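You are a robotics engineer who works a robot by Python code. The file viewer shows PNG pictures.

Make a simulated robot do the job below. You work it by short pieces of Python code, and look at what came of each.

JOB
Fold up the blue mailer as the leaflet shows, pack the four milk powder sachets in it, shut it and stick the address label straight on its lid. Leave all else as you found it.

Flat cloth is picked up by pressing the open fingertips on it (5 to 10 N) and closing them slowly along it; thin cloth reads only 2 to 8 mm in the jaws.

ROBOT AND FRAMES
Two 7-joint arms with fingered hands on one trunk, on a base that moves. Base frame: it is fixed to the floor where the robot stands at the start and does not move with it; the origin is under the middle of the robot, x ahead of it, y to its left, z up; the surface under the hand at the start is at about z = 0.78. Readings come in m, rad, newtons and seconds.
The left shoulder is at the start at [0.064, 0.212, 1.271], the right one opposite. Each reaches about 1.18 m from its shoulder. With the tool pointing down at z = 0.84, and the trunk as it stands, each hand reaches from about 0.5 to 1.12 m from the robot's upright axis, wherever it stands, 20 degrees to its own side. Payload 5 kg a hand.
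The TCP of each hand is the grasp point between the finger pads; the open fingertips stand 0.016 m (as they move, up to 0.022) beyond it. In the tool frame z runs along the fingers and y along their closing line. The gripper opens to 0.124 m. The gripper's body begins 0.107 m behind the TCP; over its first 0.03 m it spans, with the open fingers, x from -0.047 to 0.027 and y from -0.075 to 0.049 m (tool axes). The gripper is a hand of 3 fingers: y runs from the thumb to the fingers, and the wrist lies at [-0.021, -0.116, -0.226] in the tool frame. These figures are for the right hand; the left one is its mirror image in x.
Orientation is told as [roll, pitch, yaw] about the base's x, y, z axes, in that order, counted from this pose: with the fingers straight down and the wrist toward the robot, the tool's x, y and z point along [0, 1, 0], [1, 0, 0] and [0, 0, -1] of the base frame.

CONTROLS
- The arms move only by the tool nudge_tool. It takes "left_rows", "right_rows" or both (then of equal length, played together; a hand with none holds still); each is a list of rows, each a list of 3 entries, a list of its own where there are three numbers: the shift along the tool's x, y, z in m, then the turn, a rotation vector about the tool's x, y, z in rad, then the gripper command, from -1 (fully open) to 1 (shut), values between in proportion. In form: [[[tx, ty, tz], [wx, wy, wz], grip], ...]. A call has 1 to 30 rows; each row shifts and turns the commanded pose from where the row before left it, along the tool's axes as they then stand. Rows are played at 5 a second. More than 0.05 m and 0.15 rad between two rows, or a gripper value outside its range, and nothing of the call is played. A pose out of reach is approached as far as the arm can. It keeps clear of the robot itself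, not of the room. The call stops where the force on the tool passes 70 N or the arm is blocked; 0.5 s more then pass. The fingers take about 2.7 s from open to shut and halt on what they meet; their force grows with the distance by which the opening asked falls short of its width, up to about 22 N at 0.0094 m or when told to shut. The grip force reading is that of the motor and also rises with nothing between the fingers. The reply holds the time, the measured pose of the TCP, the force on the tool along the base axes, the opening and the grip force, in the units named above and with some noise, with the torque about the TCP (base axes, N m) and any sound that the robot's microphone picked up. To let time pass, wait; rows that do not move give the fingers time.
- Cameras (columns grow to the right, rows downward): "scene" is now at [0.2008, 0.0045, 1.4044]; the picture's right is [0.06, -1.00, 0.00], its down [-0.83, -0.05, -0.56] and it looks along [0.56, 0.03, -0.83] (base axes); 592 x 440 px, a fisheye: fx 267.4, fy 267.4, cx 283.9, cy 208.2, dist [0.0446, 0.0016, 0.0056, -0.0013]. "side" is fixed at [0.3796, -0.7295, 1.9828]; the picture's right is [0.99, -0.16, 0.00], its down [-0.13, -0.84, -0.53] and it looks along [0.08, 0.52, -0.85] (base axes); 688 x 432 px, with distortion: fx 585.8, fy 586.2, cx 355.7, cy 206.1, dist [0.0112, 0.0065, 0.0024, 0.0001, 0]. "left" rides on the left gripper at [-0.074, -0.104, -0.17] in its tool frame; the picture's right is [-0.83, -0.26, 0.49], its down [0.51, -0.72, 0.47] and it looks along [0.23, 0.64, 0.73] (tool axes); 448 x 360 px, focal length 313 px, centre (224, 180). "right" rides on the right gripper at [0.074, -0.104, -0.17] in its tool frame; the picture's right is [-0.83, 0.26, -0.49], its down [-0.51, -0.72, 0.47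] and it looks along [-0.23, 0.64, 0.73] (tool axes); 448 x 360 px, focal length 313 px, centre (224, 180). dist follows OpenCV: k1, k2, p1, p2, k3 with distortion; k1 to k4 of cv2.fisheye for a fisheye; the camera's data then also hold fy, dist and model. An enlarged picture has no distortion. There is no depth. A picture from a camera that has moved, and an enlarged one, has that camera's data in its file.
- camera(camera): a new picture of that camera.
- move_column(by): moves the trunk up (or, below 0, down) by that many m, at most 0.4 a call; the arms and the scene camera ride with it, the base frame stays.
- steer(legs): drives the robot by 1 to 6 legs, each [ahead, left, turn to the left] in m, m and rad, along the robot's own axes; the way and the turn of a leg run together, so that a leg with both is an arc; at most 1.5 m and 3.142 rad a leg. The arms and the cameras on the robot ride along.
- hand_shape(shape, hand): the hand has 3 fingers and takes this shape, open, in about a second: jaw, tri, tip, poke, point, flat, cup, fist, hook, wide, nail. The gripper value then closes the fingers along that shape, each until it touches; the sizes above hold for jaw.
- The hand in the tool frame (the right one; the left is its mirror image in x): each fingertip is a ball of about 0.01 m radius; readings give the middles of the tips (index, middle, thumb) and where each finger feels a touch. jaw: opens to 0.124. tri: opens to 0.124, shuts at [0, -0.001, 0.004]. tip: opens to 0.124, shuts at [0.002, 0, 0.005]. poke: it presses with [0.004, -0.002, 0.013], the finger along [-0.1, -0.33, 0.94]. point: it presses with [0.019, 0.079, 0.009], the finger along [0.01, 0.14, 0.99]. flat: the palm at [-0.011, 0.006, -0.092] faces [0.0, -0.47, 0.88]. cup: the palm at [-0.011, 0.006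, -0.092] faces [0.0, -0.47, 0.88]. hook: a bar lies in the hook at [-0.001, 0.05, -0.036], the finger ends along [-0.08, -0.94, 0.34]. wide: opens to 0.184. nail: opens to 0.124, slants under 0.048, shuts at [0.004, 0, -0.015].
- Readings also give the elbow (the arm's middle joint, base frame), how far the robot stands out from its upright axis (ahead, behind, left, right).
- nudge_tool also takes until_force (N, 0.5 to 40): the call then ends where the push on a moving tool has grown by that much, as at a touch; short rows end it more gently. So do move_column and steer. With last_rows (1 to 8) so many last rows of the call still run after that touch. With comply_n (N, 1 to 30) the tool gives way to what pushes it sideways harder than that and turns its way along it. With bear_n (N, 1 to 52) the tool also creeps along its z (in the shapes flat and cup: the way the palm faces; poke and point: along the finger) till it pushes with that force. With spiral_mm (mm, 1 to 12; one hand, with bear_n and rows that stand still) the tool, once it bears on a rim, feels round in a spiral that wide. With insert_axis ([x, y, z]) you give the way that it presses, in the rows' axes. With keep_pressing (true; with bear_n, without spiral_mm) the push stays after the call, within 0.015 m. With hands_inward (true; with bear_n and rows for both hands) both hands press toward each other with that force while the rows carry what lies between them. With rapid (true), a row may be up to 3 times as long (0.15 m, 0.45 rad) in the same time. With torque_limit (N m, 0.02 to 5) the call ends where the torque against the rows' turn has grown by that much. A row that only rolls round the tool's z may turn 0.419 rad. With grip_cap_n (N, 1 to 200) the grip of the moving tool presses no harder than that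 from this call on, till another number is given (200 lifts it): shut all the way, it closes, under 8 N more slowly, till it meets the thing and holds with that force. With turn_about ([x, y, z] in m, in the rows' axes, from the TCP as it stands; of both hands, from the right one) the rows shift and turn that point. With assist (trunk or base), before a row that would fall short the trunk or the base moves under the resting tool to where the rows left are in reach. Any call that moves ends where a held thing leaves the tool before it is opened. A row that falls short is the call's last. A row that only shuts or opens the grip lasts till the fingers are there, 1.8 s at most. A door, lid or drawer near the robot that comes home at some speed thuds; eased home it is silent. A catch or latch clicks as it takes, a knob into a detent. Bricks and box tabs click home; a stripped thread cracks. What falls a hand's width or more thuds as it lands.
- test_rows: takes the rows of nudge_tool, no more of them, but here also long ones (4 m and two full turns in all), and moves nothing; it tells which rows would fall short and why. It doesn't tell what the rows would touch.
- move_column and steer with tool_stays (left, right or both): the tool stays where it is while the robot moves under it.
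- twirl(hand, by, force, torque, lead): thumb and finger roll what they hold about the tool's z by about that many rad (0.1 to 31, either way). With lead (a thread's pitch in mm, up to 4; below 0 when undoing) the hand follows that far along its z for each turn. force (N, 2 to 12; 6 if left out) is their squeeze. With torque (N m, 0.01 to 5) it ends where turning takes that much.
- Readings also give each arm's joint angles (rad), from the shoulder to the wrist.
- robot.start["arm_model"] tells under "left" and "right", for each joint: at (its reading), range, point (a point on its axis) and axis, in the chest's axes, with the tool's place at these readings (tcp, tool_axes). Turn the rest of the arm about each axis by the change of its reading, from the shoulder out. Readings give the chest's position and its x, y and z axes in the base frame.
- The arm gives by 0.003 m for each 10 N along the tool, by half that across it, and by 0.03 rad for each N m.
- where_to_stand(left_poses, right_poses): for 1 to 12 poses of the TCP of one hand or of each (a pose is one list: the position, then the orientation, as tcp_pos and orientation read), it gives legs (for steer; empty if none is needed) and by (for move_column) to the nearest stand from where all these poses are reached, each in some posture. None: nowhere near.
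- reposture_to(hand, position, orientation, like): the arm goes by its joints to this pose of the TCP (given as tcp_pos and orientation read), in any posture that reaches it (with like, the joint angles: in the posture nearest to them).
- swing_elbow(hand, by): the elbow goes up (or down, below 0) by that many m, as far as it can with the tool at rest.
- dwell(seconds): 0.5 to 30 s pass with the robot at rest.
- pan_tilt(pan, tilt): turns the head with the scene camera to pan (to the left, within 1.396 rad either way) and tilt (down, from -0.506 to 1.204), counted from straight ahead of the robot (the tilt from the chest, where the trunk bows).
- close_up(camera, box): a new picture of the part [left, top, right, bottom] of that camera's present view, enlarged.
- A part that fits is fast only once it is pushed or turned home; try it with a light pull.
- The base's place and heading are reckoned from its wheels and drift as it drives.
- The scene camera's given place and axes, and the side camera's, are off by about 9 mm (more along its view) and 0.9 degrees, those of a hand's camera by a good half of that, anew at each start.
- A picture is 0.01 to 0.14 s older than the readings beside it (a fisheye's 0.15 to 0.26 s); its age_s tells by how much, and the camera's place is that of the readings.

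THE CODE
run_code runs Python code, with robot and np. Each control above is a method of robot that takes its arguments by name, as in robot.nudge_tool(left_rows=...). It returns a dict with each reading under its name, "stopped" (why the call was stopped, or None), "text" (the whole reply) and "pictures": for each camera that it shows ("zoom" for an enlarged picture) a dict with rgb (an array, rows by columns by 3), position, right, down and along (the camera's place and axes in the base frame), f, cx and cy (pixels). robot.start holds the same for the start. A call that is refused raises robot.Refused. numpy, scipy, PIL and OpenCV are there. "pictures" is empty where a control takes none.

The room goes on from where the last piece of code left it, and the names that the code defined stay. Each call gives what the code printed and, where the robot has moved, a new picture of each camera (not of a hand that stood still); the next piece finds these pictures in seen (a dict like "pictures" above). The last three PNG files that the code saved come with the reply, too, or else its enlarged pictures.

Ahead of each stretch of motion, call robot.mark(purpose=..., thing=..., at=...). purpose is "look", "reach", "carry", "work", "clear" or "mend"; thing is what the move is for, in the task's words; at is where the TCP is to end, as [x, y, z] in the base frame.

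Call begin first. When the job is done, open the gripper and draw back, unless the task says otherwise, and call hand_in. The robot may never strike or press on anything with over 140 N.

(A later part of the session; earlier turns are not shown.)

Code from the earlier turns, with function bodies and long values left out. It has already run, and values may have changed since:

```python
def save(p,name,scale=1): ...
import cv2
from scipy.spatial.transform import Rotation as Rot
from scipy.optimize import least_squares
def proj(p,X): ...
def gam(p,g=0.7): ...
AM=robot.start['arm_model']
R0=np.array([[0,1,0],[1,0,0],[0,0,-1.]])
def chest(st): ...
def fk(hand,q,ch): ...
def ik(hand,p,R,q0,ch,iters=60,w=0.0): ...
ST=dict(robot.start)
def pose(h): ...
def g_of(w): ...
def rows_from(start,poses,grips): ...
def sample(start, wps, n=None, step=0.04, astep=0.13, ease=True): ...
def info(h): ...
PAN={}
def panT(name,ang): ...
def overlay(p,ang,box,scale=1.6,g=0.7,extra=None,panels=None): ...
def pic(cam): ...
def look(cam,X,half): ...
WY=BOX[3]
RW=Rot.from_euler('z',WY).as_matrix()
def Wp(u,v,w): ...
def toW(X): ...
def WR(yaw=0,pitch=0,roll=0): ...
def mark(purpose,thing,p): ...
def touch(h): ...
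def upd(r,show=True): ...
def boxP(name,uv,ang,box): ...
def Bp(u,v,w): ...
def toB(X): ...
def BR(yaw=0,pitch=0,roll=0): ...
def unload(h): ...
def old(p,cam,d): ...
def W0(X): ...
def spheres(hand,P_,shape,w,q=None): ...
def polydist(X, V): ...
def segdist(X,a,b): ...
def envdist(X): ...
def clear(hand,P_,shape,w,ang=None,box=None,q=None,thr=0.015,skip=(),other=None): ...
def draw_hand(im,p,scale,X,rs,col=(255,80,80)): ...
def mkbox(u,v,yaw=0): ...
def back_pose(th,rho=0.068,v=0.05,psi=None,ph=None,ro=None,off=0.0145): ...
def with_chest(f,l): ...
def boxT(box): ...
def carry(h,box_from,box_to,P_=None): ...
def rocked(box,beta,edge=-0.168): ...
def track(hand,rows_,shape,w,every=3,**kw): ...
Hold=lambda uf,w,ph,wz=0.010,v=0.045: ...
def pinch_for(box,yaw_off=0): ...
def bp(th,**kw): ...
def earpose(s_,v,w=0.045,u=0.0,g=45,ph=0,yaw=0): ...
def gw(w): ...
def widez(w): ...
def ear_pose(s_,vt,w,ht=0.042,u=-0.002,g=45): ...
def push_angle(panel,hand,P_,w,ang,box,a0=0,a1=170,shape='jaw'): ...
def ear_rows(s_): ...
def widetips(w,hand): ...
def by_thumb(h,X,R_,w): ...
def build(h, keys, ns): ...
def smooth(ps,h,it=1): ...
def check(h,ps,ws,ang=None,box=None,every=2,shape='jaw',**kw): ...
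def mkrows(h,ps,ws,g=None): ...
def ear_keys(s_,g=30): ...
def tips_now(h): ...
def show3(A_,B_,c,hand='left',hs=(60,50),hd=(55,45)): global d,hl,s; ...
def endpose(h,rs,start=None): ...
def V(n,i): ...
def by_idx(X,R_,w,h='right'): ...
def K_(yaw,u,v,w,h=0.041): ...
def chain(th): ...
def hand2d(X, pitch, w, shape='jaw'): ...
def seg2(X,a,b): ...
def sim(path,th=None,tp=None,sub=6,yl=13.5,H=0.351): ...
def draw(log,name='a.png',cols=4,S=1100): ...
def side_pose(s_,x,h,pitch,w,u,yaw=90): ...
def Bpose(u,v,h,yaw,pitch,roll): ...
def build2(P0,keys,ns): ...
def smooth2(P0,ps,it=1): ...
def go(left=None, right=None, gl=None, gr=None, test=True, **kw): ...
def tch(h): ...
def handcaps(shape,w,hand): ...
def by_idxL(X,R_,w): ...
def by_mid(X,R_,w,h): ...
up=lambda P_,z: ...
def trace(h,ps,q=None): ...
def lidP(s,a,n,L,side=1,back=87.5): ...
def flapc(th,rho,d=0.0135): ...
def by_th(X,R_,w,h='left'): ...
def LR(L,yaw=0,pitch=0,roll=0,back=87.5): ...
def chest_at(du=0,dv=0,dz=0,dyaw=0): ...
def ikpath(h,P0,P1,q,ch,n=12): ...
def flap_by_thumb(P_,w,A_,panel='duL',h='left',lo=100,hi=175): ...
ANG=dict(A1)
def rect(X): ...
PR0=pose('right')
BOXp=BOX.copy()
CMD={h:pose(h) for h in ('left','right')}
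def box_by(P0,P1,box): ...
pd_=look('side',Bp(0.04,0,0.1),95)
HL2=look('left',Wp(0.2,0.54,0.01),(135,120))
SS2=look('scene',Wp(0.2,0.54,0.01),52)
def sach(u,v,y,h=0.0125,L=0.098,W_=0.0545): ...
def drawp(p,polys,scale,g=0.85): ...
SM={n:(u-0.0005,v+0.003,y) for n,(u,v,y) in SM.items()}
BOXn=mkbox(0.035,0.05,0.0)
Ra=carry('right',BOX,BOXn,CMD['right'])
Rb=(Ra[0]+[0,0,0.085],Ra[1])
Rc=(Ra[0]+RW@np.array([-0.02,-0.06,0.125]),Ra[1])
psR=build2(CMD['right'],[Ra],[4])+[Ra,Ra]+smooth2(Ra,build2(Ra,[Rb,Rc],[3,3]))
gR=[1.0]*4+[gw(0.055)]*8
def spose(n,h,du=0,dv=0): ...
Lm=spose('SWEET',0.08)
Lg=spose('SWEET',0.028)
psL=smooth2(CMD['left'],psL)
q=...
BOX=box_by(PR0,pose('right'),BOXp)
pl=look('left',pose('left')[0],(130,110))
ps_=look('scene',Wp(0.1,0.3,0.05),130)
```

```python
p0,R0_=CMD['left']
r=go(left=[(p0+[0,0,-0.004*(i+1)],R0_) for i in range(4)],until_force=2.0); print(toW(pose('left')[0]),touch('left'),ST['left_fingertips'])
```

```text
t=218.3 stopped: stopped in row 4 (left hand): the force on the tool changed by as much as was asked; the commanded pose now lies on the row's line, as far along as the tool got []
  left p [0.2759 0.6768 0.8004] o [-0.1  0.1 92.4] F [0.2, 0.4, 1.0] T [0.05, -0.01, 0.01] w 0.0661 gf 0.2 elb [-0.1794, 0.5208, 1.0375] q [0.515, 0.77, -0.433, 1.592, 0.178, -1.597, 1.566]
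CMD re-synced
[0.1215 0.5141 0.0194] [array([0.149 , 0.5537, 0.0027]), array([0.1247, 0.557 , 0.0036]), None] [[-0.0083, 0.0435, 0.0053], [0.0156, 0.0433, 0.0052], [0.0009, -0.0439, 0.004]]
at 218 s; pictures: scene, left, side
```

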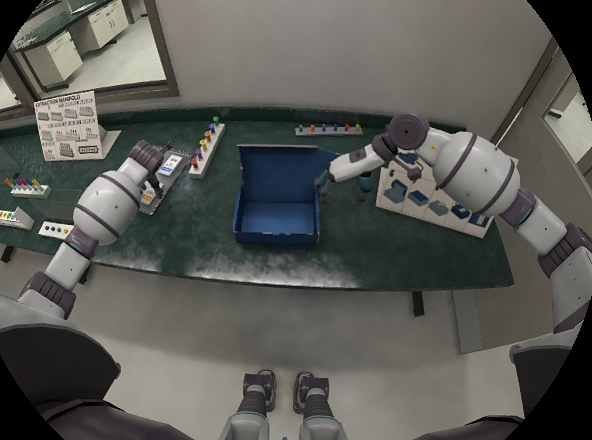

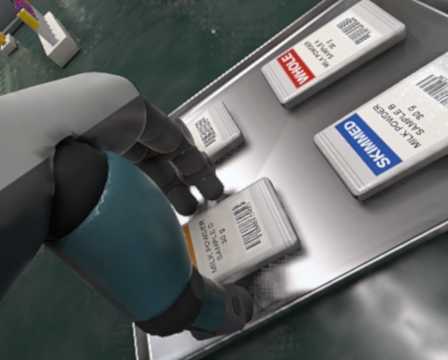

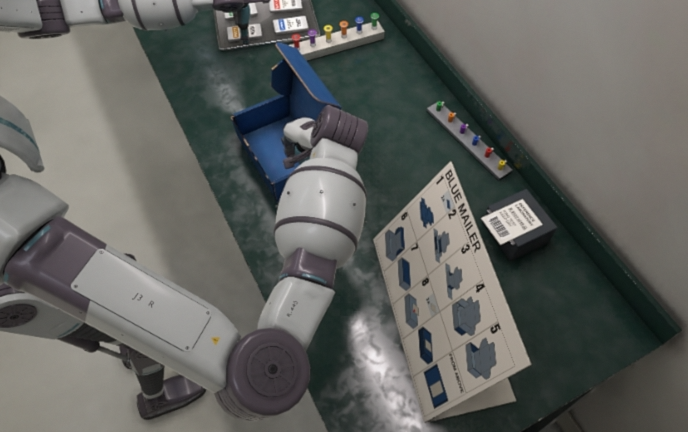

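```python
p0,R0_=CMD['left']; Pg=(p0+[0,0,0.0007],R0_)
r=go(left=[Pg,Pg],gl=[g_of(0.06),1.0],grip_cap_n=9); print(touch('left'),ST['left_fingertips'],toW(pose('left')[0]))
pl=look('left',pose('left')[0],(130,110)); save(drawp(pl,[sach(*s_) for s_ in SM.values()],2),'a.png')
```

```text
t=219.5 stopped: None []
  left p [0.2756 0.6754 0.8013] o [-0.2  0.2 92.4] F [-0.4, -0.3, 0.6] T [-0.02, 0.02, 0.0] w 0.0524 gf 9.4 elb [-0.1823, 0.5187, 1.0355] q [0.511, 0.77, -0.431, 1.595, 0.18, -1.599, 1.566]
[array([0.1371, 0.5382, 0.0152]), array([0.1143, 0.5456, 0.0151]), array([0.1129, 0.4872, 0.0156])] [[-0.0084, 0.0358, 0.0051], [0.0158, 0.037, 0.0041], [-0.0005, -0.0352, 0.003]] [0.1207 0.5129 0.0203]
at 219 s; pictures: scene, left, side, a.png
```

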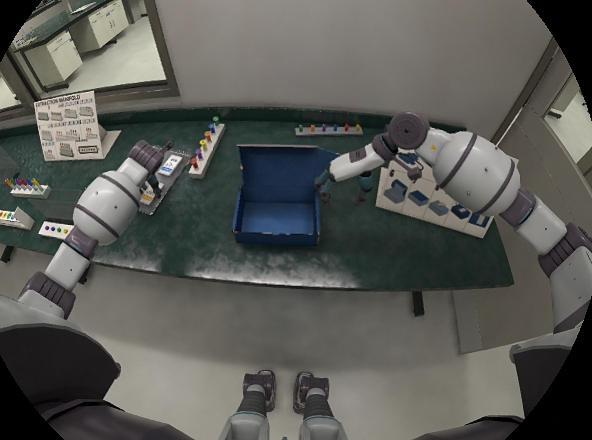

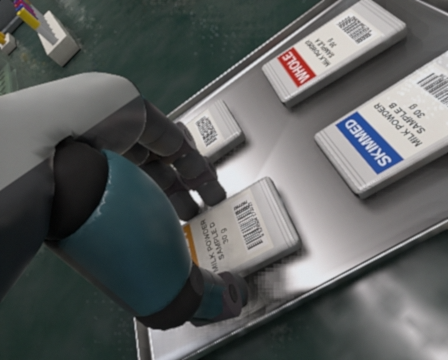

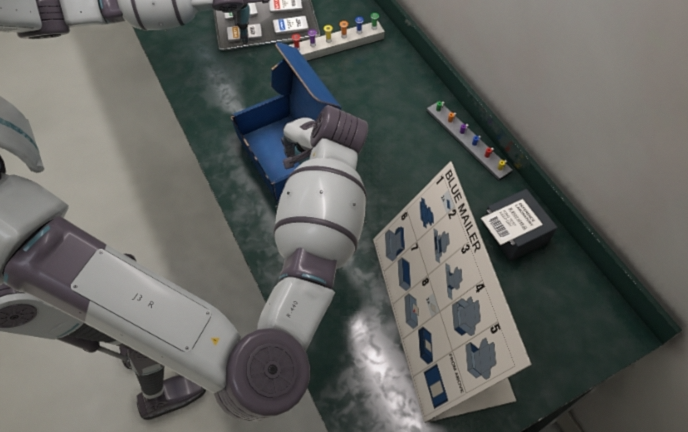

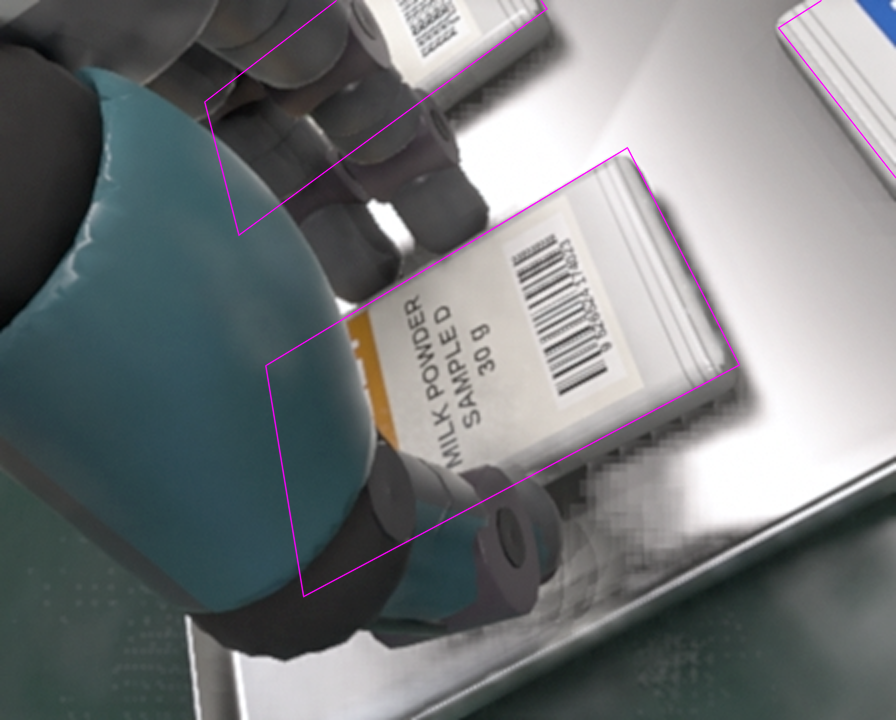

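```python
def sachpts(P_,off=0.0105):
    g=np.array([[a*0.049,b*0.027,z] for a in(-1,-0.5,0,0.5,1) for b in(-1,1) for z in (0.004,0.0175)]); return P_[0]+g@P_[1].T
def sach_clear(P_,thr=0.015):
    X=sachpts(P_); D_=envdist(X)
    for n in PAN:
        R_,t_=panT(n,ANG); V_=boxP(n,PAN[n][3],ANG,BOX); nrm=Rot.from_euler('z',BOX[3]).as_matrix()@R_[:,2]; D_[n]=polydist(X,V_-0.0015*nrm)-0.0015
    return ['S:%s %d'%(n,round(d.min()*1000)) for n,d in D_.items() if d.min()<thr]
YP=25
def carry_path(P0,hplace,n=None):
    u,v,h=toW(P0[0]); y0=np.degrees(np.arctan2(P0[1][1,1],P0[1][0,1])-WY)
    wps=[(Wp(u-0.005,v-0.003,0.075),WR(y0,0,0)),(Wp(0.5*u+0.0,0.55*v+0.12,0.15),WR(0.7*y0+0.3*YP,0,0)),Bpose(-0.062,0.15,0.15,YP+8,4,0),Bpose(-0.045,0.05,0.145,YP+2,4,0),Bpose(-0.006,0.002,0.118,YP,1,0),Bpose(0.0,0,0.08,YP,0,0),Bpose(0.0,0,hplace,YP,0,0)]
    return smooth2(P0,sample(P0,wps,n=n,step=0.042))
psL=carry_path(CMD['left'],0.024); print(len(psL))
q=ST['left_joint angles']; QL=[]
for P_ in psL:
    q,e=ik('left',*P_,q,chest(ST)); QL.append(q); print(toB(P_[0]).round(3),'%.3f'%e,clear('left',P_,'jaw',0.054,ANG,BOX,q),sach_clear(P_))
print(q.round(2),clear('left',psL[-1],'jaw',0.064,ANG,BOX,q,thr=0.02))
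wR=0.036
PRW=by_th(lidP(0.10,0.11,-0.035,-13,side=-1,back=90),LR(-13,8,0,40,back=90),wR,'right'); print(toB(PRW[0]))
for mid in [(Bp(0.03,-0.22,0.21),BR(45,25,15)),(Bp(0.03,-0.22,0.21),BR(45,10,25)),(Bp(0.03,-0.22,0.21),BR(45,0,20))]:
    psR=smooth2(CMD['right'],sample(CMD['right'],[mid,PRW],n=len(psL))); em,dq,Q=trace('right',psR); print('%.4f %.2f'%(em,dq),Q[::4].round(2),Q[-1].round(2))
```

```text
18
[0.083 0.461 0.044] 0.000 ['tray/mid0 14'] ['S:tray 12']
[0.076 0.451 0.073] 0.000 [] []
[0.063 0.427 0.099] 0.000 [] []
[0.048 0.396 0.12 ] 0.000 [] []
[0.032 0.365 0.138] 0.000 [] []
[0.016 0.331 0.148] 0.000 [] []
[0.    0.295 0.15 ] 0.000 [] []
[-0.015  0.258  0.15 ] 0.000 [] []
[-0.031  0.221  0.15 ] 0.000 [] []
[-0.047  0.184  0.15 ] 0.000 [] []
[-0.056  0.147  0.149] 0.000 [] []
[-0.055  0.108  0.148] 0.000 [] []
[-0.046  0.07   0.144] 0.000 ['duL/idx2 14'] []
[-0.031  0.036  0.135] 0.000 ['duL/mid2 0'] []
[-0.013  0.012  0.115] 0.000 [] []
[-0.003  0.002  0.083] 0.000 [] []
[-0.     0.     0.049] 0.000 ['back/mid2 12', 'lid/mid2 12'] []
[0.    0.    0.024] 0.000 ['table/mid0 10', 'base/mid0 7', 'back/mid2 11', 'lid/mid2 14'] ['S:table 8', 'S:base 5']
[ 0.59  0.46 -0.95  1.96 -0.05 -1.69  1.37] ['table/mid0 10', 'base/mid0 7', 'front/th2 17', 'back/mid2 8', 'lid/mid2 12']
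[ 0.1634 -0.2185  0.1686]
0.0082 0.42 [[ 1.02  0.9  -1.05  1.92 -1.55  1.11  2.48]
 [ 0.88  1.02 -0.94  1.97 -1.53  0.8   2.67]
 [ 0.48  0.93 -0.48  2.02 -1.76  0.72  2.98]
 [ 0.49  0.09  0.19  1.85 -2.29  1.6   2.98]
 [ 0.76 -0.23  0.54  1.61 -2.8   1.85  2.98]] [ 0.79 -0.24  0.58  1.55 -2.84  1.85  2.98]
0.0002 0.50 [[ 1.03  0.89 -1.06  1.91 -1.55  1.14  2.49]
 [ 0.97  0.96 -0.98  1.9  -1.49  0.99  2.71]
 [ 1.1   1.09 -1.17  1.91 -1.4   0.7   2.98]
 [ 1.85  0.97 -2.17  1.77 -0.81  0.3   2.98]
 [ 1.95  0.78 -2.39  1.59 -0.33  0.25  2.98]] [ 1.96  0.75 -2.42  1.56 -0.25  0.26  2.98]
0.0083 0.67 [[ 1.04  0.89 -1.06  1.91 -1.56  1.15  2.5 ]
 [ 1.02  0.94 -1.01  1.9  -1.56  1.06  2.8 ]
 [ 0.56  0.42 -0.12  1.89 -2.04  1.67  2.97]
 [ 0.62  0.03  0.21  1.73 -2.43  1.87  2.98]
 [ 0.77 -0.23  0.54  1.58 -2.82  1.87  2.98]] [ 0.79 -0.24  0.58  1.55 -2.84  1.85  2.98]
at 219 s; pictures: none, as the robot has not moved
```

```python
print(AM['right']['at'],AM['right']['range'])
q0=np.array(ST['right_joint angles'])
for qs in ([0.7,0.8,-0.6,1.9,0.6,-1.0,1.0],[0.7,0.8,-0.6,1.9,-0.6,-1.0,1.0],AM['right']['at']):
    q,e=ik('right',*PRW,qs,chest(ST),iters=200); print(q.round(2),'%.4f'%e,toW(fk('right',q,chest(ST))[2][3]).round(2))
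qT,e=ik('right',*PRW,[0.7,0.8,-0.6,1.9,0.6,-1.0,1.0],chest(ST),iters=200)
def ypr(R_):
    a=Rot.from_matrix(Rot.from_euler('z',-BOX[3]).as_matrix()@R_@R0.T).as_euler('ZXY',degrees=True); return np.array([a[0],-a[2],a[1]]).round(0)
for f in np.linspace(0,1,11):
    q=q0+(qT-q0)*f; t,R_,pts,_=fk('right',q,chest(ST)); print(q.round(2),toB(t).round(3),ypr(R_),clear('right',(t,R_),'jaw',0.04,ANG,BOX,q))
```

```text
[0.85504, 0.26093, -0.11694, 2.13332, 0.23824, -1.87326, 0.24644] [[-1.15192, 2.96706], [-0.40143, 2.56563], [-2.56563, 2.56563], [0.03491, 2.51327], [-2.86234, 2.86234], [-2.00713, 2.00713], [-3.00197, 3.00197]]
[ 0.86  0.74 -0.7   1.56  1.36 -1.03  0.58] 0.0000 [-0.26 -0.53  0.31]
[ 0.82  0.7  -0.62  1.56  1.32 -1.08  0.57] 0.0000 [-0.26 -0.51  0.29]
[ 0.67  0.08  0.17  1.56  0.71 -1.67  0.2 ] 0.0001 [-0.26 -0.26  0.18]
[ 1.04  0.88 -1.07  1.92 -1.56  1.16  2.46] [-0.021 -0.176  0.163] [88. -0.  4.] []
[ 1.02  0.87 -1.04  1.88 -1.27  0.94  2.27] [-0.003 -0.112  0.215] [88. 20.  4.] []
[ 1.    0.85 -1.    1.84 -0.98  0.72  2.08] [ 0.037 -0.075  0.278] [83. 38.  3.] ['tuck/mid0 3']
[ 0.98  0.84 -0.96  1.81 -0.69  0.5   1.89] [ 0.096 -0.07   0.336] [73. 52.  6.] []
[ 0.97  0.82 -0.92  1.77 -0.39  0.28  1.71] [ 0.163 -0.093  0.372] [61. 60. 12.] []
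[ 0.95  0.81 -0.89  1.74 -0.1   0.06  1.52] [ 0.227 -0.135  0.375] [47. 61. 20.] []
[ 0.93  0.8  -0.85  1.7   0.19 -0.16  1.33] [ 0.272 -0.182  0.345] [32. 54. 28.] []
[ 0.91  0.78 -0.81  1.67  0.48 -0.38  1.14] [ 0.288 -0.219  0.292] [17. 39. 34.] []
[ 0.89  0.77 -0.77  1.63  0.78 -0.59  0.96] [ 0.272 -0.236  0.233] [ 5. 20. 36.] []
[ 0.88  0.75 -0.74  1.59  1.07 -0.81  0.77] [ 0.227 -0.233  0.187] [-2.  1. 37.] ['leaf/palm0 24']
[ 0.86  0.74 -0.7   1.56  1.36 -1.03  0.58] [ 0.163 -0.218  0.169] [ -3. -17.  41.] ['leaf/palm0 32']
at 219 s; pictures: none, as the robot has not moved
```

```python
def carry_path(P0,hplace,n=None):
    u,v,h=toW(P0[0]); y0=np.degrees(np.arctan2(P0[1][1,1],P0[1][0,1])-WY)
    wps=[(Wp(u-0.005,v-0.003,0.075),WR(y0,0,0)),(Wp(0.5*u-0.005,0.55*v+0.12,0.15),WR(0.7*y0+0.3*YP,0,0)),Bpose(-0.068,0.15,0.15,YP+8,5,0),Bpose(-0.062,0.025,0.145,YP,6,0),Bpose(-0.016,-0.012,0.125,YP,2,0),Bpose(-0.002,-0.012,0.085,YP,0,0),Bpose(-0.002,-0.012,hplace,YP,0,0)]
    return smooth2(P0,sample(P0,wps,n=n,step=0.042))
psL=carry_path(CMD['left'],0.024); print(len(psL))
PRW=by_th(lidP(0.10,0.105,-0.03,-13,side=-1,back=90),LR(-13,8,10,33,back=90),wR,'right'); print(toB(PRW[0]))
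wp=[Bpose(-0.01,-0.19,0.2,85,30,3),Bpose(0.04,-0.21,0.25,68,54,8),Bpose(0.09,-0.23,0.26,45,58,18),Bpose(0.13,-0.235,0.23,22,40,28),Bpose(0.15,-0.225,0.19,9,14,32),PRW]
psR=smooth2(CMD['right'],sample(CMD['right'],wp,astep=0.14)); print(len(psR))
N=max(len(psR),len(psL)); psL=carry_path(CMD['left'],0.024,N)
ql=ST['left_joint angles']; qr=ST['right_joint angles']
for Pl,Pr in zip(psL,psR):
    ql,e=ik('left',*Pl,ql,chest(ST)); qr,e2=ik('right',*Pr,qr,chest(ST)); o=spheres('left',Pl,'jaw',0.054,ql)
    print(toB(Pl[0]).round(3),'%.3f'%e,clear('left',Pl,'jaw',0.054,ANG,BOX,ql),sach_clear(Pl),'| %.3f'%e2,qr.round(2),clear('right',Pr,'jaw',0.045,ANG,BOX,qr,other=o,thr=0.03))
print(robot.test_rows(right_rows=rows_from(CMD['right'],psR,[0]*len(psR)))['text'])
```

```text
18
[ 0.1589 -0.2159  0.1741]
20
[0.084 0.462 0.043] 0.000 ['tray/mid0 13'] ['S:tray 11'] | 0.000 [ 1.    0.91 -1.03  1.91 -1.49  1.1   2.39] []
[0.078 0.454 0.071] 0.000 [] [] | 0.000 [ 0.94  0.94 -0.98  1.9  -1.38  1.03  2.29] []
[0.065 0.432 0.095] 0.000 [] [] | 0.000 [ 0.87  0.97 -0.91  1.89 -1.24  0.96  2.16] []
[0.049 0.404 0.114] 0.000 [] [] | 0.000 [ 0.79  0.98 -0.84  1.86 -1.09  0.91  2.03] []
[0.033 0.376 0.133] 0.000 [] [] | 0.000 [ 0.71  0.98 -0.76  1.85 -0.97  0.86  1.93] []
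[0.018 0.346 0.146] 0.000 [] [] | 0.000 [ 0.63  0.98 -0.68  1.84 -0.86  0.8   1.86] []
[0.003 0.313 0.15 ] 0.000 [] [] | 0.000 [ 0.55  0.96 -0.6   1.83 -0.76  0.75  1.8 ] []
[-0.012  0.278  0.15 ] 0.000 [] [] | 0.000 [ 0.48  0.93 -0.52  1.83 -0.68  0.68  1.76] []
[-0.027  0.244  0.15 ] 0.000 [] [] | 0.000 [ 0.42  0.91 -0.47  1.85 -0.64  0.58  1.75] []
[-0.042  0.21   0.15 ] 0.000 [] [] | 0.000 [ 0.38  0.89 -0.43  1.88 -0.62  0.45  1.76] []
[-0.056  0.175  0.15 ] 0.000 [] [] | 0.000 [ 0.35  0.89 -0.43  1.91 -0.62  0.3   1.8 ] []
[-0.064  0.14   0.149] 0.000 [] [] | 0.000 [ 0.39  0.92 -0.5   1.94 -0.62  0.13  1.87] []
[-0.066  0.103  0.148] 0.000 [] [] | 0.000 [ 0.51  1.01 -0.68  1.96 -0.59 -0.06  1.97] []
[-0.064  0.065  0.147] 0.000 [] [] | 0.000 [ 0.73  1.08 -0.95  1.97 -0.46 -0.23  2.01] []
[-0.056  0.031  0.143] 0.000 [] [] | 0.000 [ 0.96  1.1  -1.2   1.97 -0.24 -0.33  1.95] []
[-0.037  0.006  0.132] 0.000 [] [] | 0.000 [ 1.17  1.1  -1.42  1.94  0.04 -0.36  1.84] []
[-0.016 -0.008  0.111] 0.000 [] [] | 0.000 [ 1.38  1.07 -1.63  1.89  0.32 -0.36  1.72] []
[-0.005 -0.012  0.08 ] 0.000 [] [] | 0.000 [ 1.57  1.01 -1.84  1.84  0.63 -0.34  1.59] ['duR/th0 28']
[-0.002 -0.012  0.047] 0.000 ['back/mid2 13', 'lid/mid2 13'] [] | 0.000 [ 1.74  0.94 -2.04  1.77  0.93 -0.3   1.46] ['duR/th0 26']
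[-0.002 -0.012  0.024] 0.000 ['table/mid0 10', 'base/mid0 6', 'back/mid2 13'] ['S:table 8', 'S:base 5'] | 0.000 [ 1.86  0.87 -2.21  1.73  1.21 -0.24  1.32] ['duR/th0 25']
every row is in reach
right fingertips at the last pose, as now bent (base frame): [[0.61, 0.087, 0.952], [0.616, 0.068, 0.939], [0.543, 0.05, 0.954]]
at 219 s; pictures: scene, side
```

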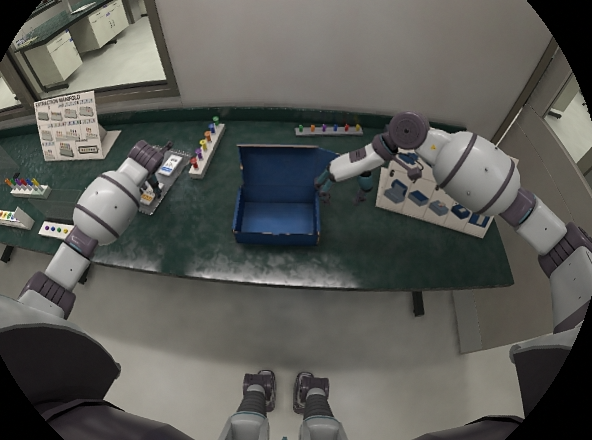

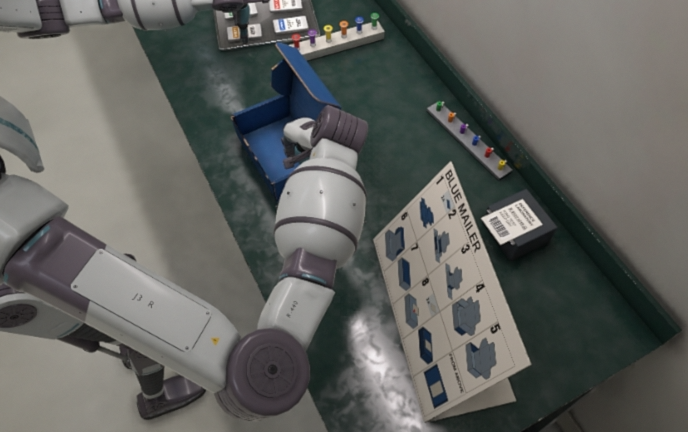

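```python
def jblend(h,q0,q1,P0,P1,mids,n,ch=None):
    # TCP follows a polyline through mids; q3 and the wrist joints blend from q0 to q1
    ch=ch or chest(ST); pts=np.array([P0[0]]+list(mids)+[P1[0]]); s=np.linspace(0,1,len(pts))
    from scipy.interpolate import CubicSpline
    cs=CubicSpline(s,pts,bc_type='natural'); w=np.ones(n); w[0]=w[-1]=0.5; F=np.cumsum(w)/w.sum(); out=[]; Q=[]
    off0=P0[0]-fk(h,q0,ch)[0]
    for f in F:
        q=np.array(q0)+(np.array(q1)-q0)*f
        def res(x):
            q_=q.copy(); q_[[0,1,3]]=x; return fk(h,q_,ch)[0]-cs(f)
        x=least_squares(res,q[[0,1,3]]).x; q[[0,1,3]]=x; t,R_,_,_=fk(h,q,ch); out.append((cs(f),R_)); Q.append(q)
    out[-1]=P1
    return out,np.array(Q)
qT,e=ik('right',*PRW,[0.8,0.8,-0.7,1.7,1.0,-1.0,0.7],chest(ST),iters=200); print(qT.round(2),e)
psR,QR=jblend('right',q0,qT,CMD['right'],PRW,[Bp(0.02,-0.19,0.235),Bp(0.10,-0.215,0.28),Bp(0.155,-0.22,0.24)],23)
rw=rows_from(CMD['right'],psR,[0]*len(psR)); print(max(np.linalg.norm(r_[0]) for r_ in rw),max(np.linalg.norm(r_[1]) for r_ in rw))
psL=carry_path(CMD['left'],0.024,23)
ql=ST['left_joint angles']; qr=ST['right_joint angles']
for Pl,Pr,qq in zip(psL,psR,QR):
    ql,e=ik('left',*Pl,ql,chest(ST)); qr,e2=ik('right',*Pr,qr,chest(ST)); o=spheres('left',Pl,'jaw',0.054,ql)
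    print(ypr(Pr[1]),qq.round(2),'| %.3f'%e2,qr.round(2),clear('right',Pr,'jaw',0.045,ANG,BOX,qr,other=o,thr=0.03))
```

```text
[ 0.79  0.76 -0.67  1.72  1.06 -0.97  0.75] 1.130635931124216e-05
0.01875302032183776 0.12480592435656129
[87.  3.  4.] [ 1.03  0.9  -1.06  1.91 -1.5   1.11  2.42] | 0.000 [ 1.02  0.9  -1.04  1.91 -1.51  1.12  2.42] []
[86. 10.  4.] [ 1.01  0.94 -1.05  1.9  -1.39  1.01  2.34] | 0.000 [ 0.97  0.93 -0.99  1.9  -1.41  1.04  2.35] []
[84. 17.  4.] [ 0.98  0.98 -1.03  1.9  -1.27  0.91  2.26] | 0.000 [ 0.91  0.96 -0.93  1.9  -1.31  0.97  2.28] []
[81. 23.  4.] [ 0.95  1.02 -1.01  1.9  -1.15  0.82  2.18] | 0.000 [ 0.85  0.98 -0.87  1.9  -1.22  0.89  2.22] []
[77. 29.  5.] [ 0.92  1.05 -0.99  1.9  -1.03  0.72  2.11] | 0.000 [ 0.79  1.   -0.81  1.9  -1.13  0.8   2.17] []
[73. 34.  5.] [ 0.88  1.08 -0.97  1.91 -0.91  0.62  2.03] | 0.000 [ 0.72  1.01 -0.75  1.91 -1.06  0.72  2.13] []
[68. 38.  6.] [ 0.85  1.1  -0.95  1.91 -0.79  0.53  1.95] | 0.000 [ 0.66  1.01 -0.69  1.91 -1.    0.63  2.11] []
[63. 42.  7.] [ 0.82  1.11 -0.94  1.92 -0.67  0.43  1.87] | 0.000 [ 0.61  1.01 -0.65  1.92 -0.96  0.54  2.1 ] []
[58. 46.  9.] [ 0.79  1.11 -0.92  1.93 -0.55  0.33  1.8 ] | 0.000 [ 0.58  1.   -0.61  1.93 -0.94  0.45  2.11] []
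[53. 48. 11.] [ 0.76  1.11 -0.9   1.94 -0.43  0.24  1.72] | 0.000 [ 0.56  1.   -0.61  1.94 -0.94  0.34  2.15] []
[48. 49. 14.] [ 0.74  1.1  -0.88  1.95 -0.31  0.14  1.64] | 0.000 [ 0.58  1.01 -0.65  1.95 -0.96  0.22  2.22] []
[43. 49. 17.] [ 0.72  1.08 -0.86  1.96 -0.19  0.04  1.56] | 0.000 [ 0.65  1.05 -0.76  1.96 -0.99  0.07  2.33] []
[38. 48. 20.] [ 0.71  1.06 -0.84  1.97 -0.07 -0.05  1.49] | 0.000 [ 0.83  1.1  -1.01  1.97 -0.95 -0.1   2.42] []
[33. 46. 22.] [ 0.7   1.03 -0.83  1.97  0.05 -0.15  1.41] | 0.000 [ 1.03  1.13 -1.25  1.97 -0.8  -0.23  2.39] []
[28. 43. 25.] [ 0.69  1.   -0.81  1.97  0.17 -0.25  1.33] | 0.000 [ 1.16  1.12 -1.4   1.97 -0.62 -0.32  2.31] []
[23. 38. 27.] [ 0.7   0.97 -0.79  1.96  0.28 -0.35  1.25] | 0.000 [ 1.26  1.1  -1.51  1.96 -0.44 -0.37  2.23] []
[18. 33. 29.] [ 0.7   0.94 -0.77  1.95  0.4  -0.44  1.17] | 0.000 [ 1.36  1.09 -1.62  1.95 -0.26 -0.41  2.16] []
[14. 27. 30.] [ 0.71  0.91 -0.75  1.94  0.52 -0.54  1.1 ] | 0.000 [ 1.45  1.06 -1.72  1.94 -0.09 -0.43  2.09] []
[10. 21. 31.] [ 0.72  0.88 -0.73  1.91  0.64 -0.64  1.02] | 0.000 [ 1.56  1.04 -1.83  1.91  0.1  -0.42  2.02] ['duR/th0 27']
[ 6. 14. 32.] [ 0.74  0.85 -0.72  1.88  0.76 -0.73  0.94] | 0.000 [ 1.67  1.   -1.95  1.88  0.29 -0.39  1.95] ['duR/th0 25']
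[ 3.  6. 32.] [ 0.76  0.82 -0.7   1.83  0.88 -0.83  0.86] | 0.000 [ 1.79  0.94 -2.1   1.83  0.51 -0.32  1.87] ['duR/th0 25']
[ 1. -1. 33.] [ 0.78  0.78 -0.68  1.76  1.   -0.93  0.79] | 0.000 [ 1.93  0.85 -2.31  1.76  0.75 -0.2   1.8 ] ['duR/th0 25']
[-1. -6. 34.] [ 0.79  0.76 -0.67  1.72  1.06 -0.97  0.75] | 0.000 [ 2.02  0.77 -2.46  1.73  0.88 -0.1   1.78] ['duR/th0 25']
at 219 s; pictures: none, as the robot has not moved
```

```python
res=[]
for y1,p1,r1 in [(85,40,0),(80,45,-10),(75,45,10),(90,50,10),(90,45,25)]:
  for y2,p2,r2 in [(60,65,10),(50,70,20),(45,60,30),(60,60,35),(45,75,10),(70,60,45),(40,60,45)]:
    for y3,p3,r3 in [(15,40,35),(25,40,45),(10,45,25)]:
        wp=[Bpose(0.01,-0.2,0.22,y1,p1,r1),Bpose(0.09,-0.22,0.28,y2,p2,r2),Bpose(0.145,-0.225,0.24,y3,p3,r3),PRW]
        ps=smooth2(CMD['right'],sample(CMD['right'],wp,astep=0.14)); em,dq,Q=trace('right',ps)
        res.append((abs(Q[-1][2]+0.7)+dq+0.02*len(ps)+100*em,len(ps),round(dq,2),Q[-1].round(2),(y1,p1,r1),(y2,p2,r2),(y3,p3,r3),ps,Q))
res.sort(key=lambda x:x[0])
for r_ in res[:8]: print(r_[:7])
```

```text
(np.float64(1.2037764973606786), 25, np.float64(0.25), array([ 1.1 ,  0.92, -1.15,  1.73,  1.17, -0.72,  0.91]), (80, 45, -10), (45, 75, 10), (10, 45, 25))
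(np.float64(1.2371179639798788), 26, np.float64(0.25), array([ 1.11,  0.93, -1.16,  1.73,  1.17, -0.72,  0.91]), (90, 50, 10), (45, 75, 10), (10, 45, 25))
(np.float64(1.2442086274528292), 25, np.float64(0.25), array([ 1.12,  0.93, -1.18,  1.73,  1.18, -0.71,  0.92]), (85, 40, 0), (45, 75, 10), (10, 45, 25))
(np.float64(1.3132873030346857), 24, np.float64(0.27), array([ 1.17,  0.94, -1.25,  1.73,  1.19, -0.68,  0.94]), (75, 45, 10), (45, 75, 10), (10, 45, 25))
(np.float64(1.3252485570816304), 24, np.float64(0.27), array([ 1.18,  0.94, -1.26,  1.73,  1.19, -0.67,  0.95]), (80, 45, -10), (50, 70, 20), (10, 45, 25))
(np.float64(1.3361300704417376), 26, np.float64(0.27), array([ 1.16,  0.94, -1.23,  1.73,  1.19, -0.68,  0.94]), (90, 45, 25), (45, 75, 10), (10, 45, 25))
(np.float64(1.3487934584791084), 25, np.float64(0.27), array([ 1.19,  0.94, -1.28,  1.73,  1.19, -0.66,  0.95]), (90, 50, 10), (50, 70, 20), (10, 45, 25))
(np.float64(1.3626791982366482), 24, np.float64(0.27), array([ 1.21,  0.95, -1.3 ,  1.73,  1.2 , -0.65,  0.96]), (85, 40, 0), (50, 70, 20), (10, 45, 25))
at 219 s; pictures: none, as the robot has not moved
```

```python
psR=res[0][7]; N=len(psR); psL=carry_path(CMD['left'],0.024,N)
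ql=ST['left_joint angles']; qr=ST['right_joint angles']; bad=False
for i,(Pl,Pr) in enumerate(zip(psL,psR)):
    ql,e=ik('left',*Pl,ql,chest(ST)); qr,e2=ik('right',*Pr,qr,chest(ST)); o=spheres('left',Pl,'jaw',0.054,ql)
    c=clear('right',Pr,'jaw',0.05,ANG,BOX,qr,other=o,thr=0.018)
    if c or e>1e-3 or e2>1e-3: print(i,c,e,e2); bad=True
if not bad:
    mark('carry','milk powder sachet (SWEET)',psL[-1][0])
    r=go(left=psL,right=psR,gl=1.0,gr=gw(wR)); print(toB(pose('left')[0]),tch('left'))
    pl=pic('left'); ps_=look('scene',Bp(0.03,-0.03,0.08),95)
    save(overlay(pl,ANG,BOX,1.8,g=0.55,panels=['lid','base','front','duL']),'b.png'); save(overlay(ps_,ANG,BOX,1.5,g=0.6,panels=['lid','tuck','base','duL','duR','front']),'c.png')
```

```text
t=225.0 stopped: None []
  left p [0.3588 0.2003 0.8045] o [ 0.3  0.3 45.5] F [-0.1, -0.3, -0.3] T [-0.05, 0.03, 0.01] w 0.0509 gf 9.2 elb [-0.0852, 0.3976, 0.9593] q [0.585, 0.426, -0.951, 1.946, -0.065, -1.707, 1.363]
  right p [0.58   0.0635 0.9539] o [34.   4.5 22.6] F [0.2, 0.9, 0.5] T [-0.03, -0.02, -0.01] w 0.0366 gf 0.0 elb [0.2986, -0.4805, 1.1731] q [1.059, 0.915, -1.098, 1.724, 1.161, -0.744, 0.895]
[-0.0007 -0.0121  0.0235] [[0.029, -0.008, 0.018], [0.017, 0.014, 0.019], [-0.026, -0.024, 0.019]]
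at 225 s; pictures: scene, right, left, side, b.png, c.png
```

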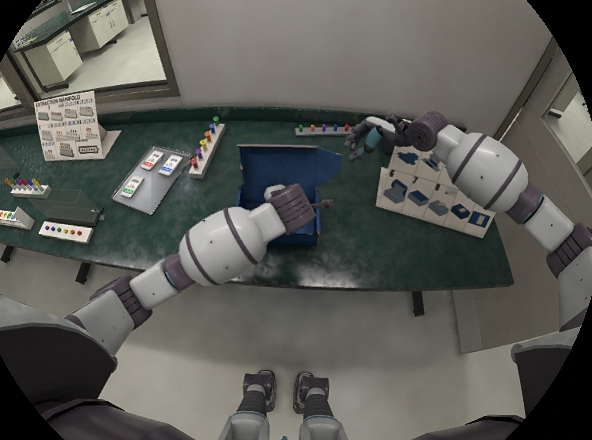

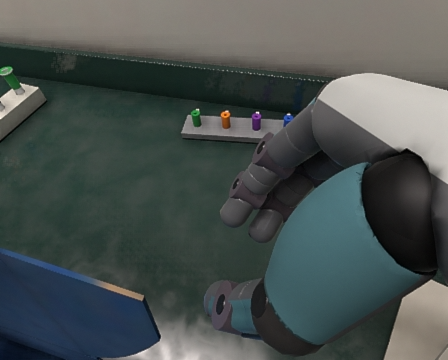

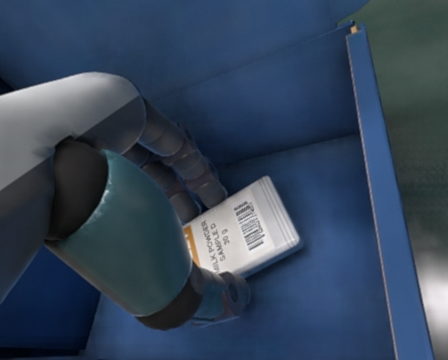

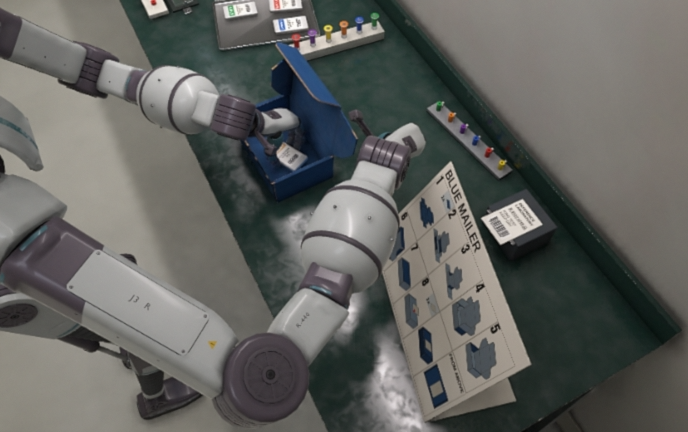

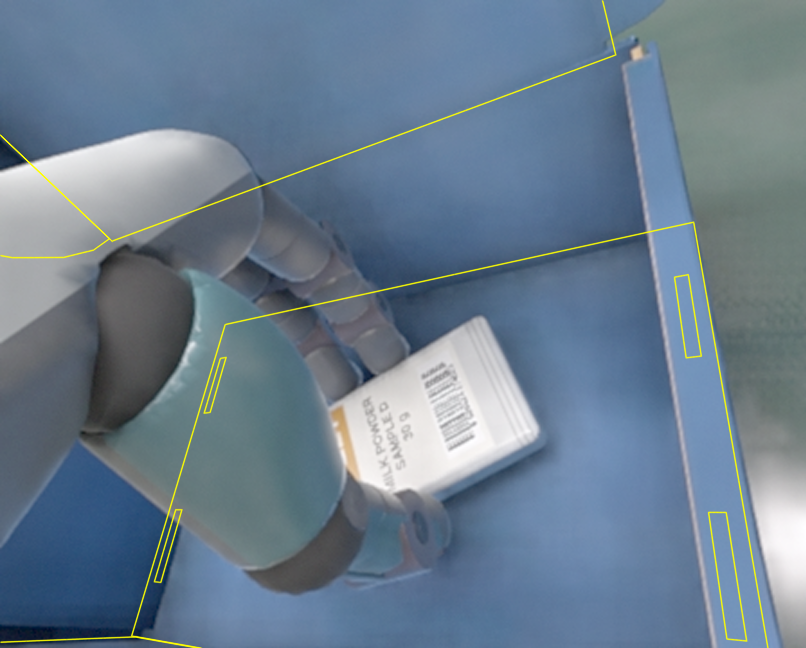

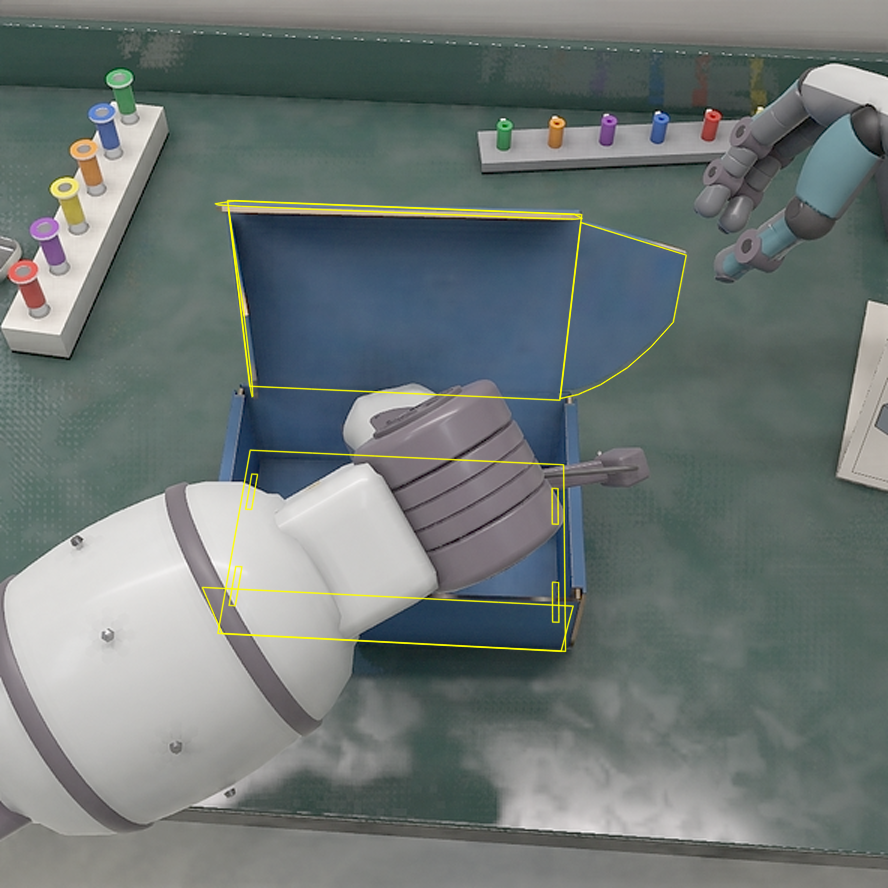

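```python
def set_down(dz=0.008):
    p0,R0_=CMD['left']; r=go(left=[(p0+[0,0,-dz*(i+1)/3],R0_) for i in range(3)],until_force=1.5); print('set at',toB(pose('left')[0]),tch('left')); return r
def back_path(P0,name,hend=0.0265):
    u,v,y=SM[name]; y0=y+90; h0=toB(P0[0])[2]
    wps=[Bpose(-0.002,-0.012,max(0.085,h0+0.03),YP,0,0),Bpose(-0.016,-0.012,0.12,YP,2,0),Bpose(-0.062,0.025,0.135,YP,6,0),Bpose(-0.068,0.15,0.14,YP+8,5,0),(Wp(0.5*u-0.005,0.55*v+0.12,0.14),WR(0.7*y0+0.3*YP,0,0)),(Wp(u-0.004,v-0.002,0.075),WR(y0,0,0)),spose(name,0.05),spose(name,hend)]
    return smooth2(P0,sample(P0,wps,step=0.042))
def leave_and_reach(name):
    P0=CMD['left']; ps=back_path(P0,name); q=ST['left_joint angles']; o=spheres('right',pose('right'),'jaw',wR,ST['right_joint angles'])
    for i,P_ in enumerate(ps):
        q,e=ik('left',*P_,q,chest(ST)); c=clear('left',P_,'jaw',0.066,ANG,BOX,q,other=o,thr=0.012)
        if c or e>1e-3: print('  ',i,'%.3f'%e,c)
    return ps
r=set_down()
ps=leave_and_reach('SKIMMED'); print(len(ps))
```

```text
t=226.2 stopped: stopped in row 3 (left hand): the force on the tool changed by as much as was asked; the commanded pose now lies on the row's line, as far along as the tool got []
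  left p [0.3581 0.2007 0.7998] o [ 0.2  0.3 45.5] F [-1.4, -0.1, 0.6] T [-0.05, 0.02, -0.02] w 0.0529 gf 8.7 elb [-0.09, 0.3997, 0.9554] q [0.578, 0.426, -0.949, 1.941, -0.07, -1.696, 1.365]
CMD re-synced
set at [-0.0012 -0.0115  0.0188] [[0.028, -0.009, 0.013], [0.017, 0.014, 0.015], [-0.027, -0.024, 0.014]]
   0 0.000 ['back/mid2 9', 'lid/mid2 9']
   17 0.000 ['tray/mid0 20']
   18 0.000 ['table/mid0 12', 'tray/mid0 -4']
19
at 226 s; pictures: scene, left, side
```

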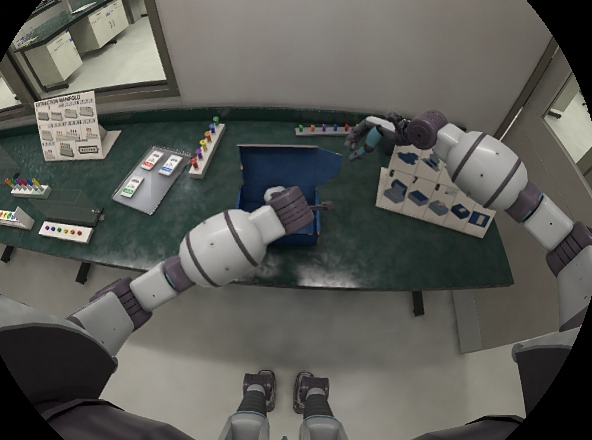

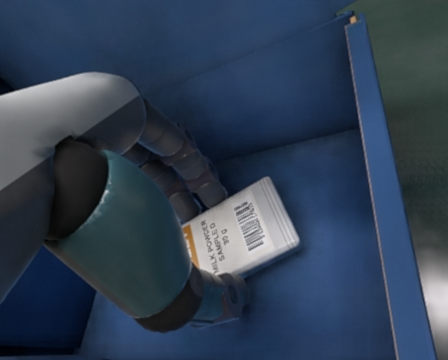

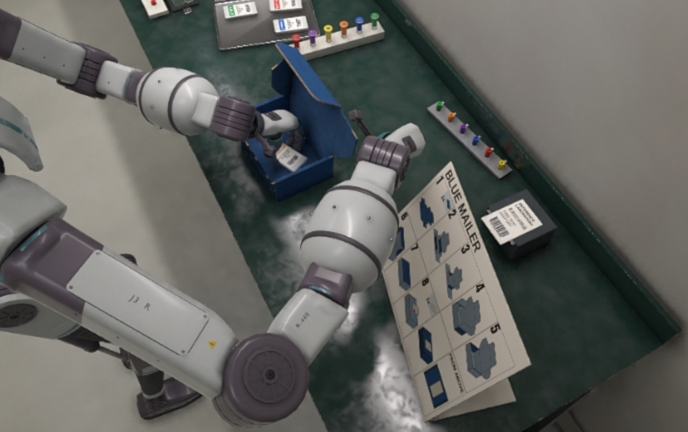

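```python
def release_and_reach(name,ps):
    P0=CMD['left']; mark('clear','milk powder sachet',P0[0]); go(left=[P0],gl=g_of(0.066))
    mark('reach','milk powder sachet (%s)'%name,ps[-1][0]); r=go(left=ps,gl=g_of(0.066)); print(toW(pose('left')[0]),toW(ps[-1][0]))
    pl=look('left',pose('left')[0],(130,110)); ps_=look('scene',Bp(0.03,0.0,0.05),70)
    save(drawp(pl,[sach(*s_) for s_ in SM.values()],2),'a.png'); save(overlay(ps_,ANG,BOX,1.5,g=0.6,panels=['lid','base','front']),'c.png')
release_and_reach('SKIMMED',ps)
```

```text
t=227.5 stopped: None []
  left p [0.358  0.2007 0.7996] o [ 0.2  0.3 45.5] F [1.3, 0.2, 0.9] T [0.01, 0.01, 0.0] w 0.0647 gf 0.0 elb [-0.09, 0.3997, 0.9554] q [0.578, 0.426, -0.951, 1.939, -0.07, -1.696, 1.365]
t=231.7 stopped: None []
  left p [0.4138 0.6896 0.8093] o [-0.5  0.1 93.9] F [-0.1, 0.9, 1.2] T [0.0, -0.04, -0.02] w 0.0648 gf 0.1 elb [-0.033, 0.4876, 1.0484] q [0.82, 0.557, -0.517, 1.206, 0.084, -1.548, 1.491]
[0.2554 0.4786 0.0283] [0.256  0.4798 0.0265]
at 232 s; pictures: scene, left, side, a.png, c.png
```

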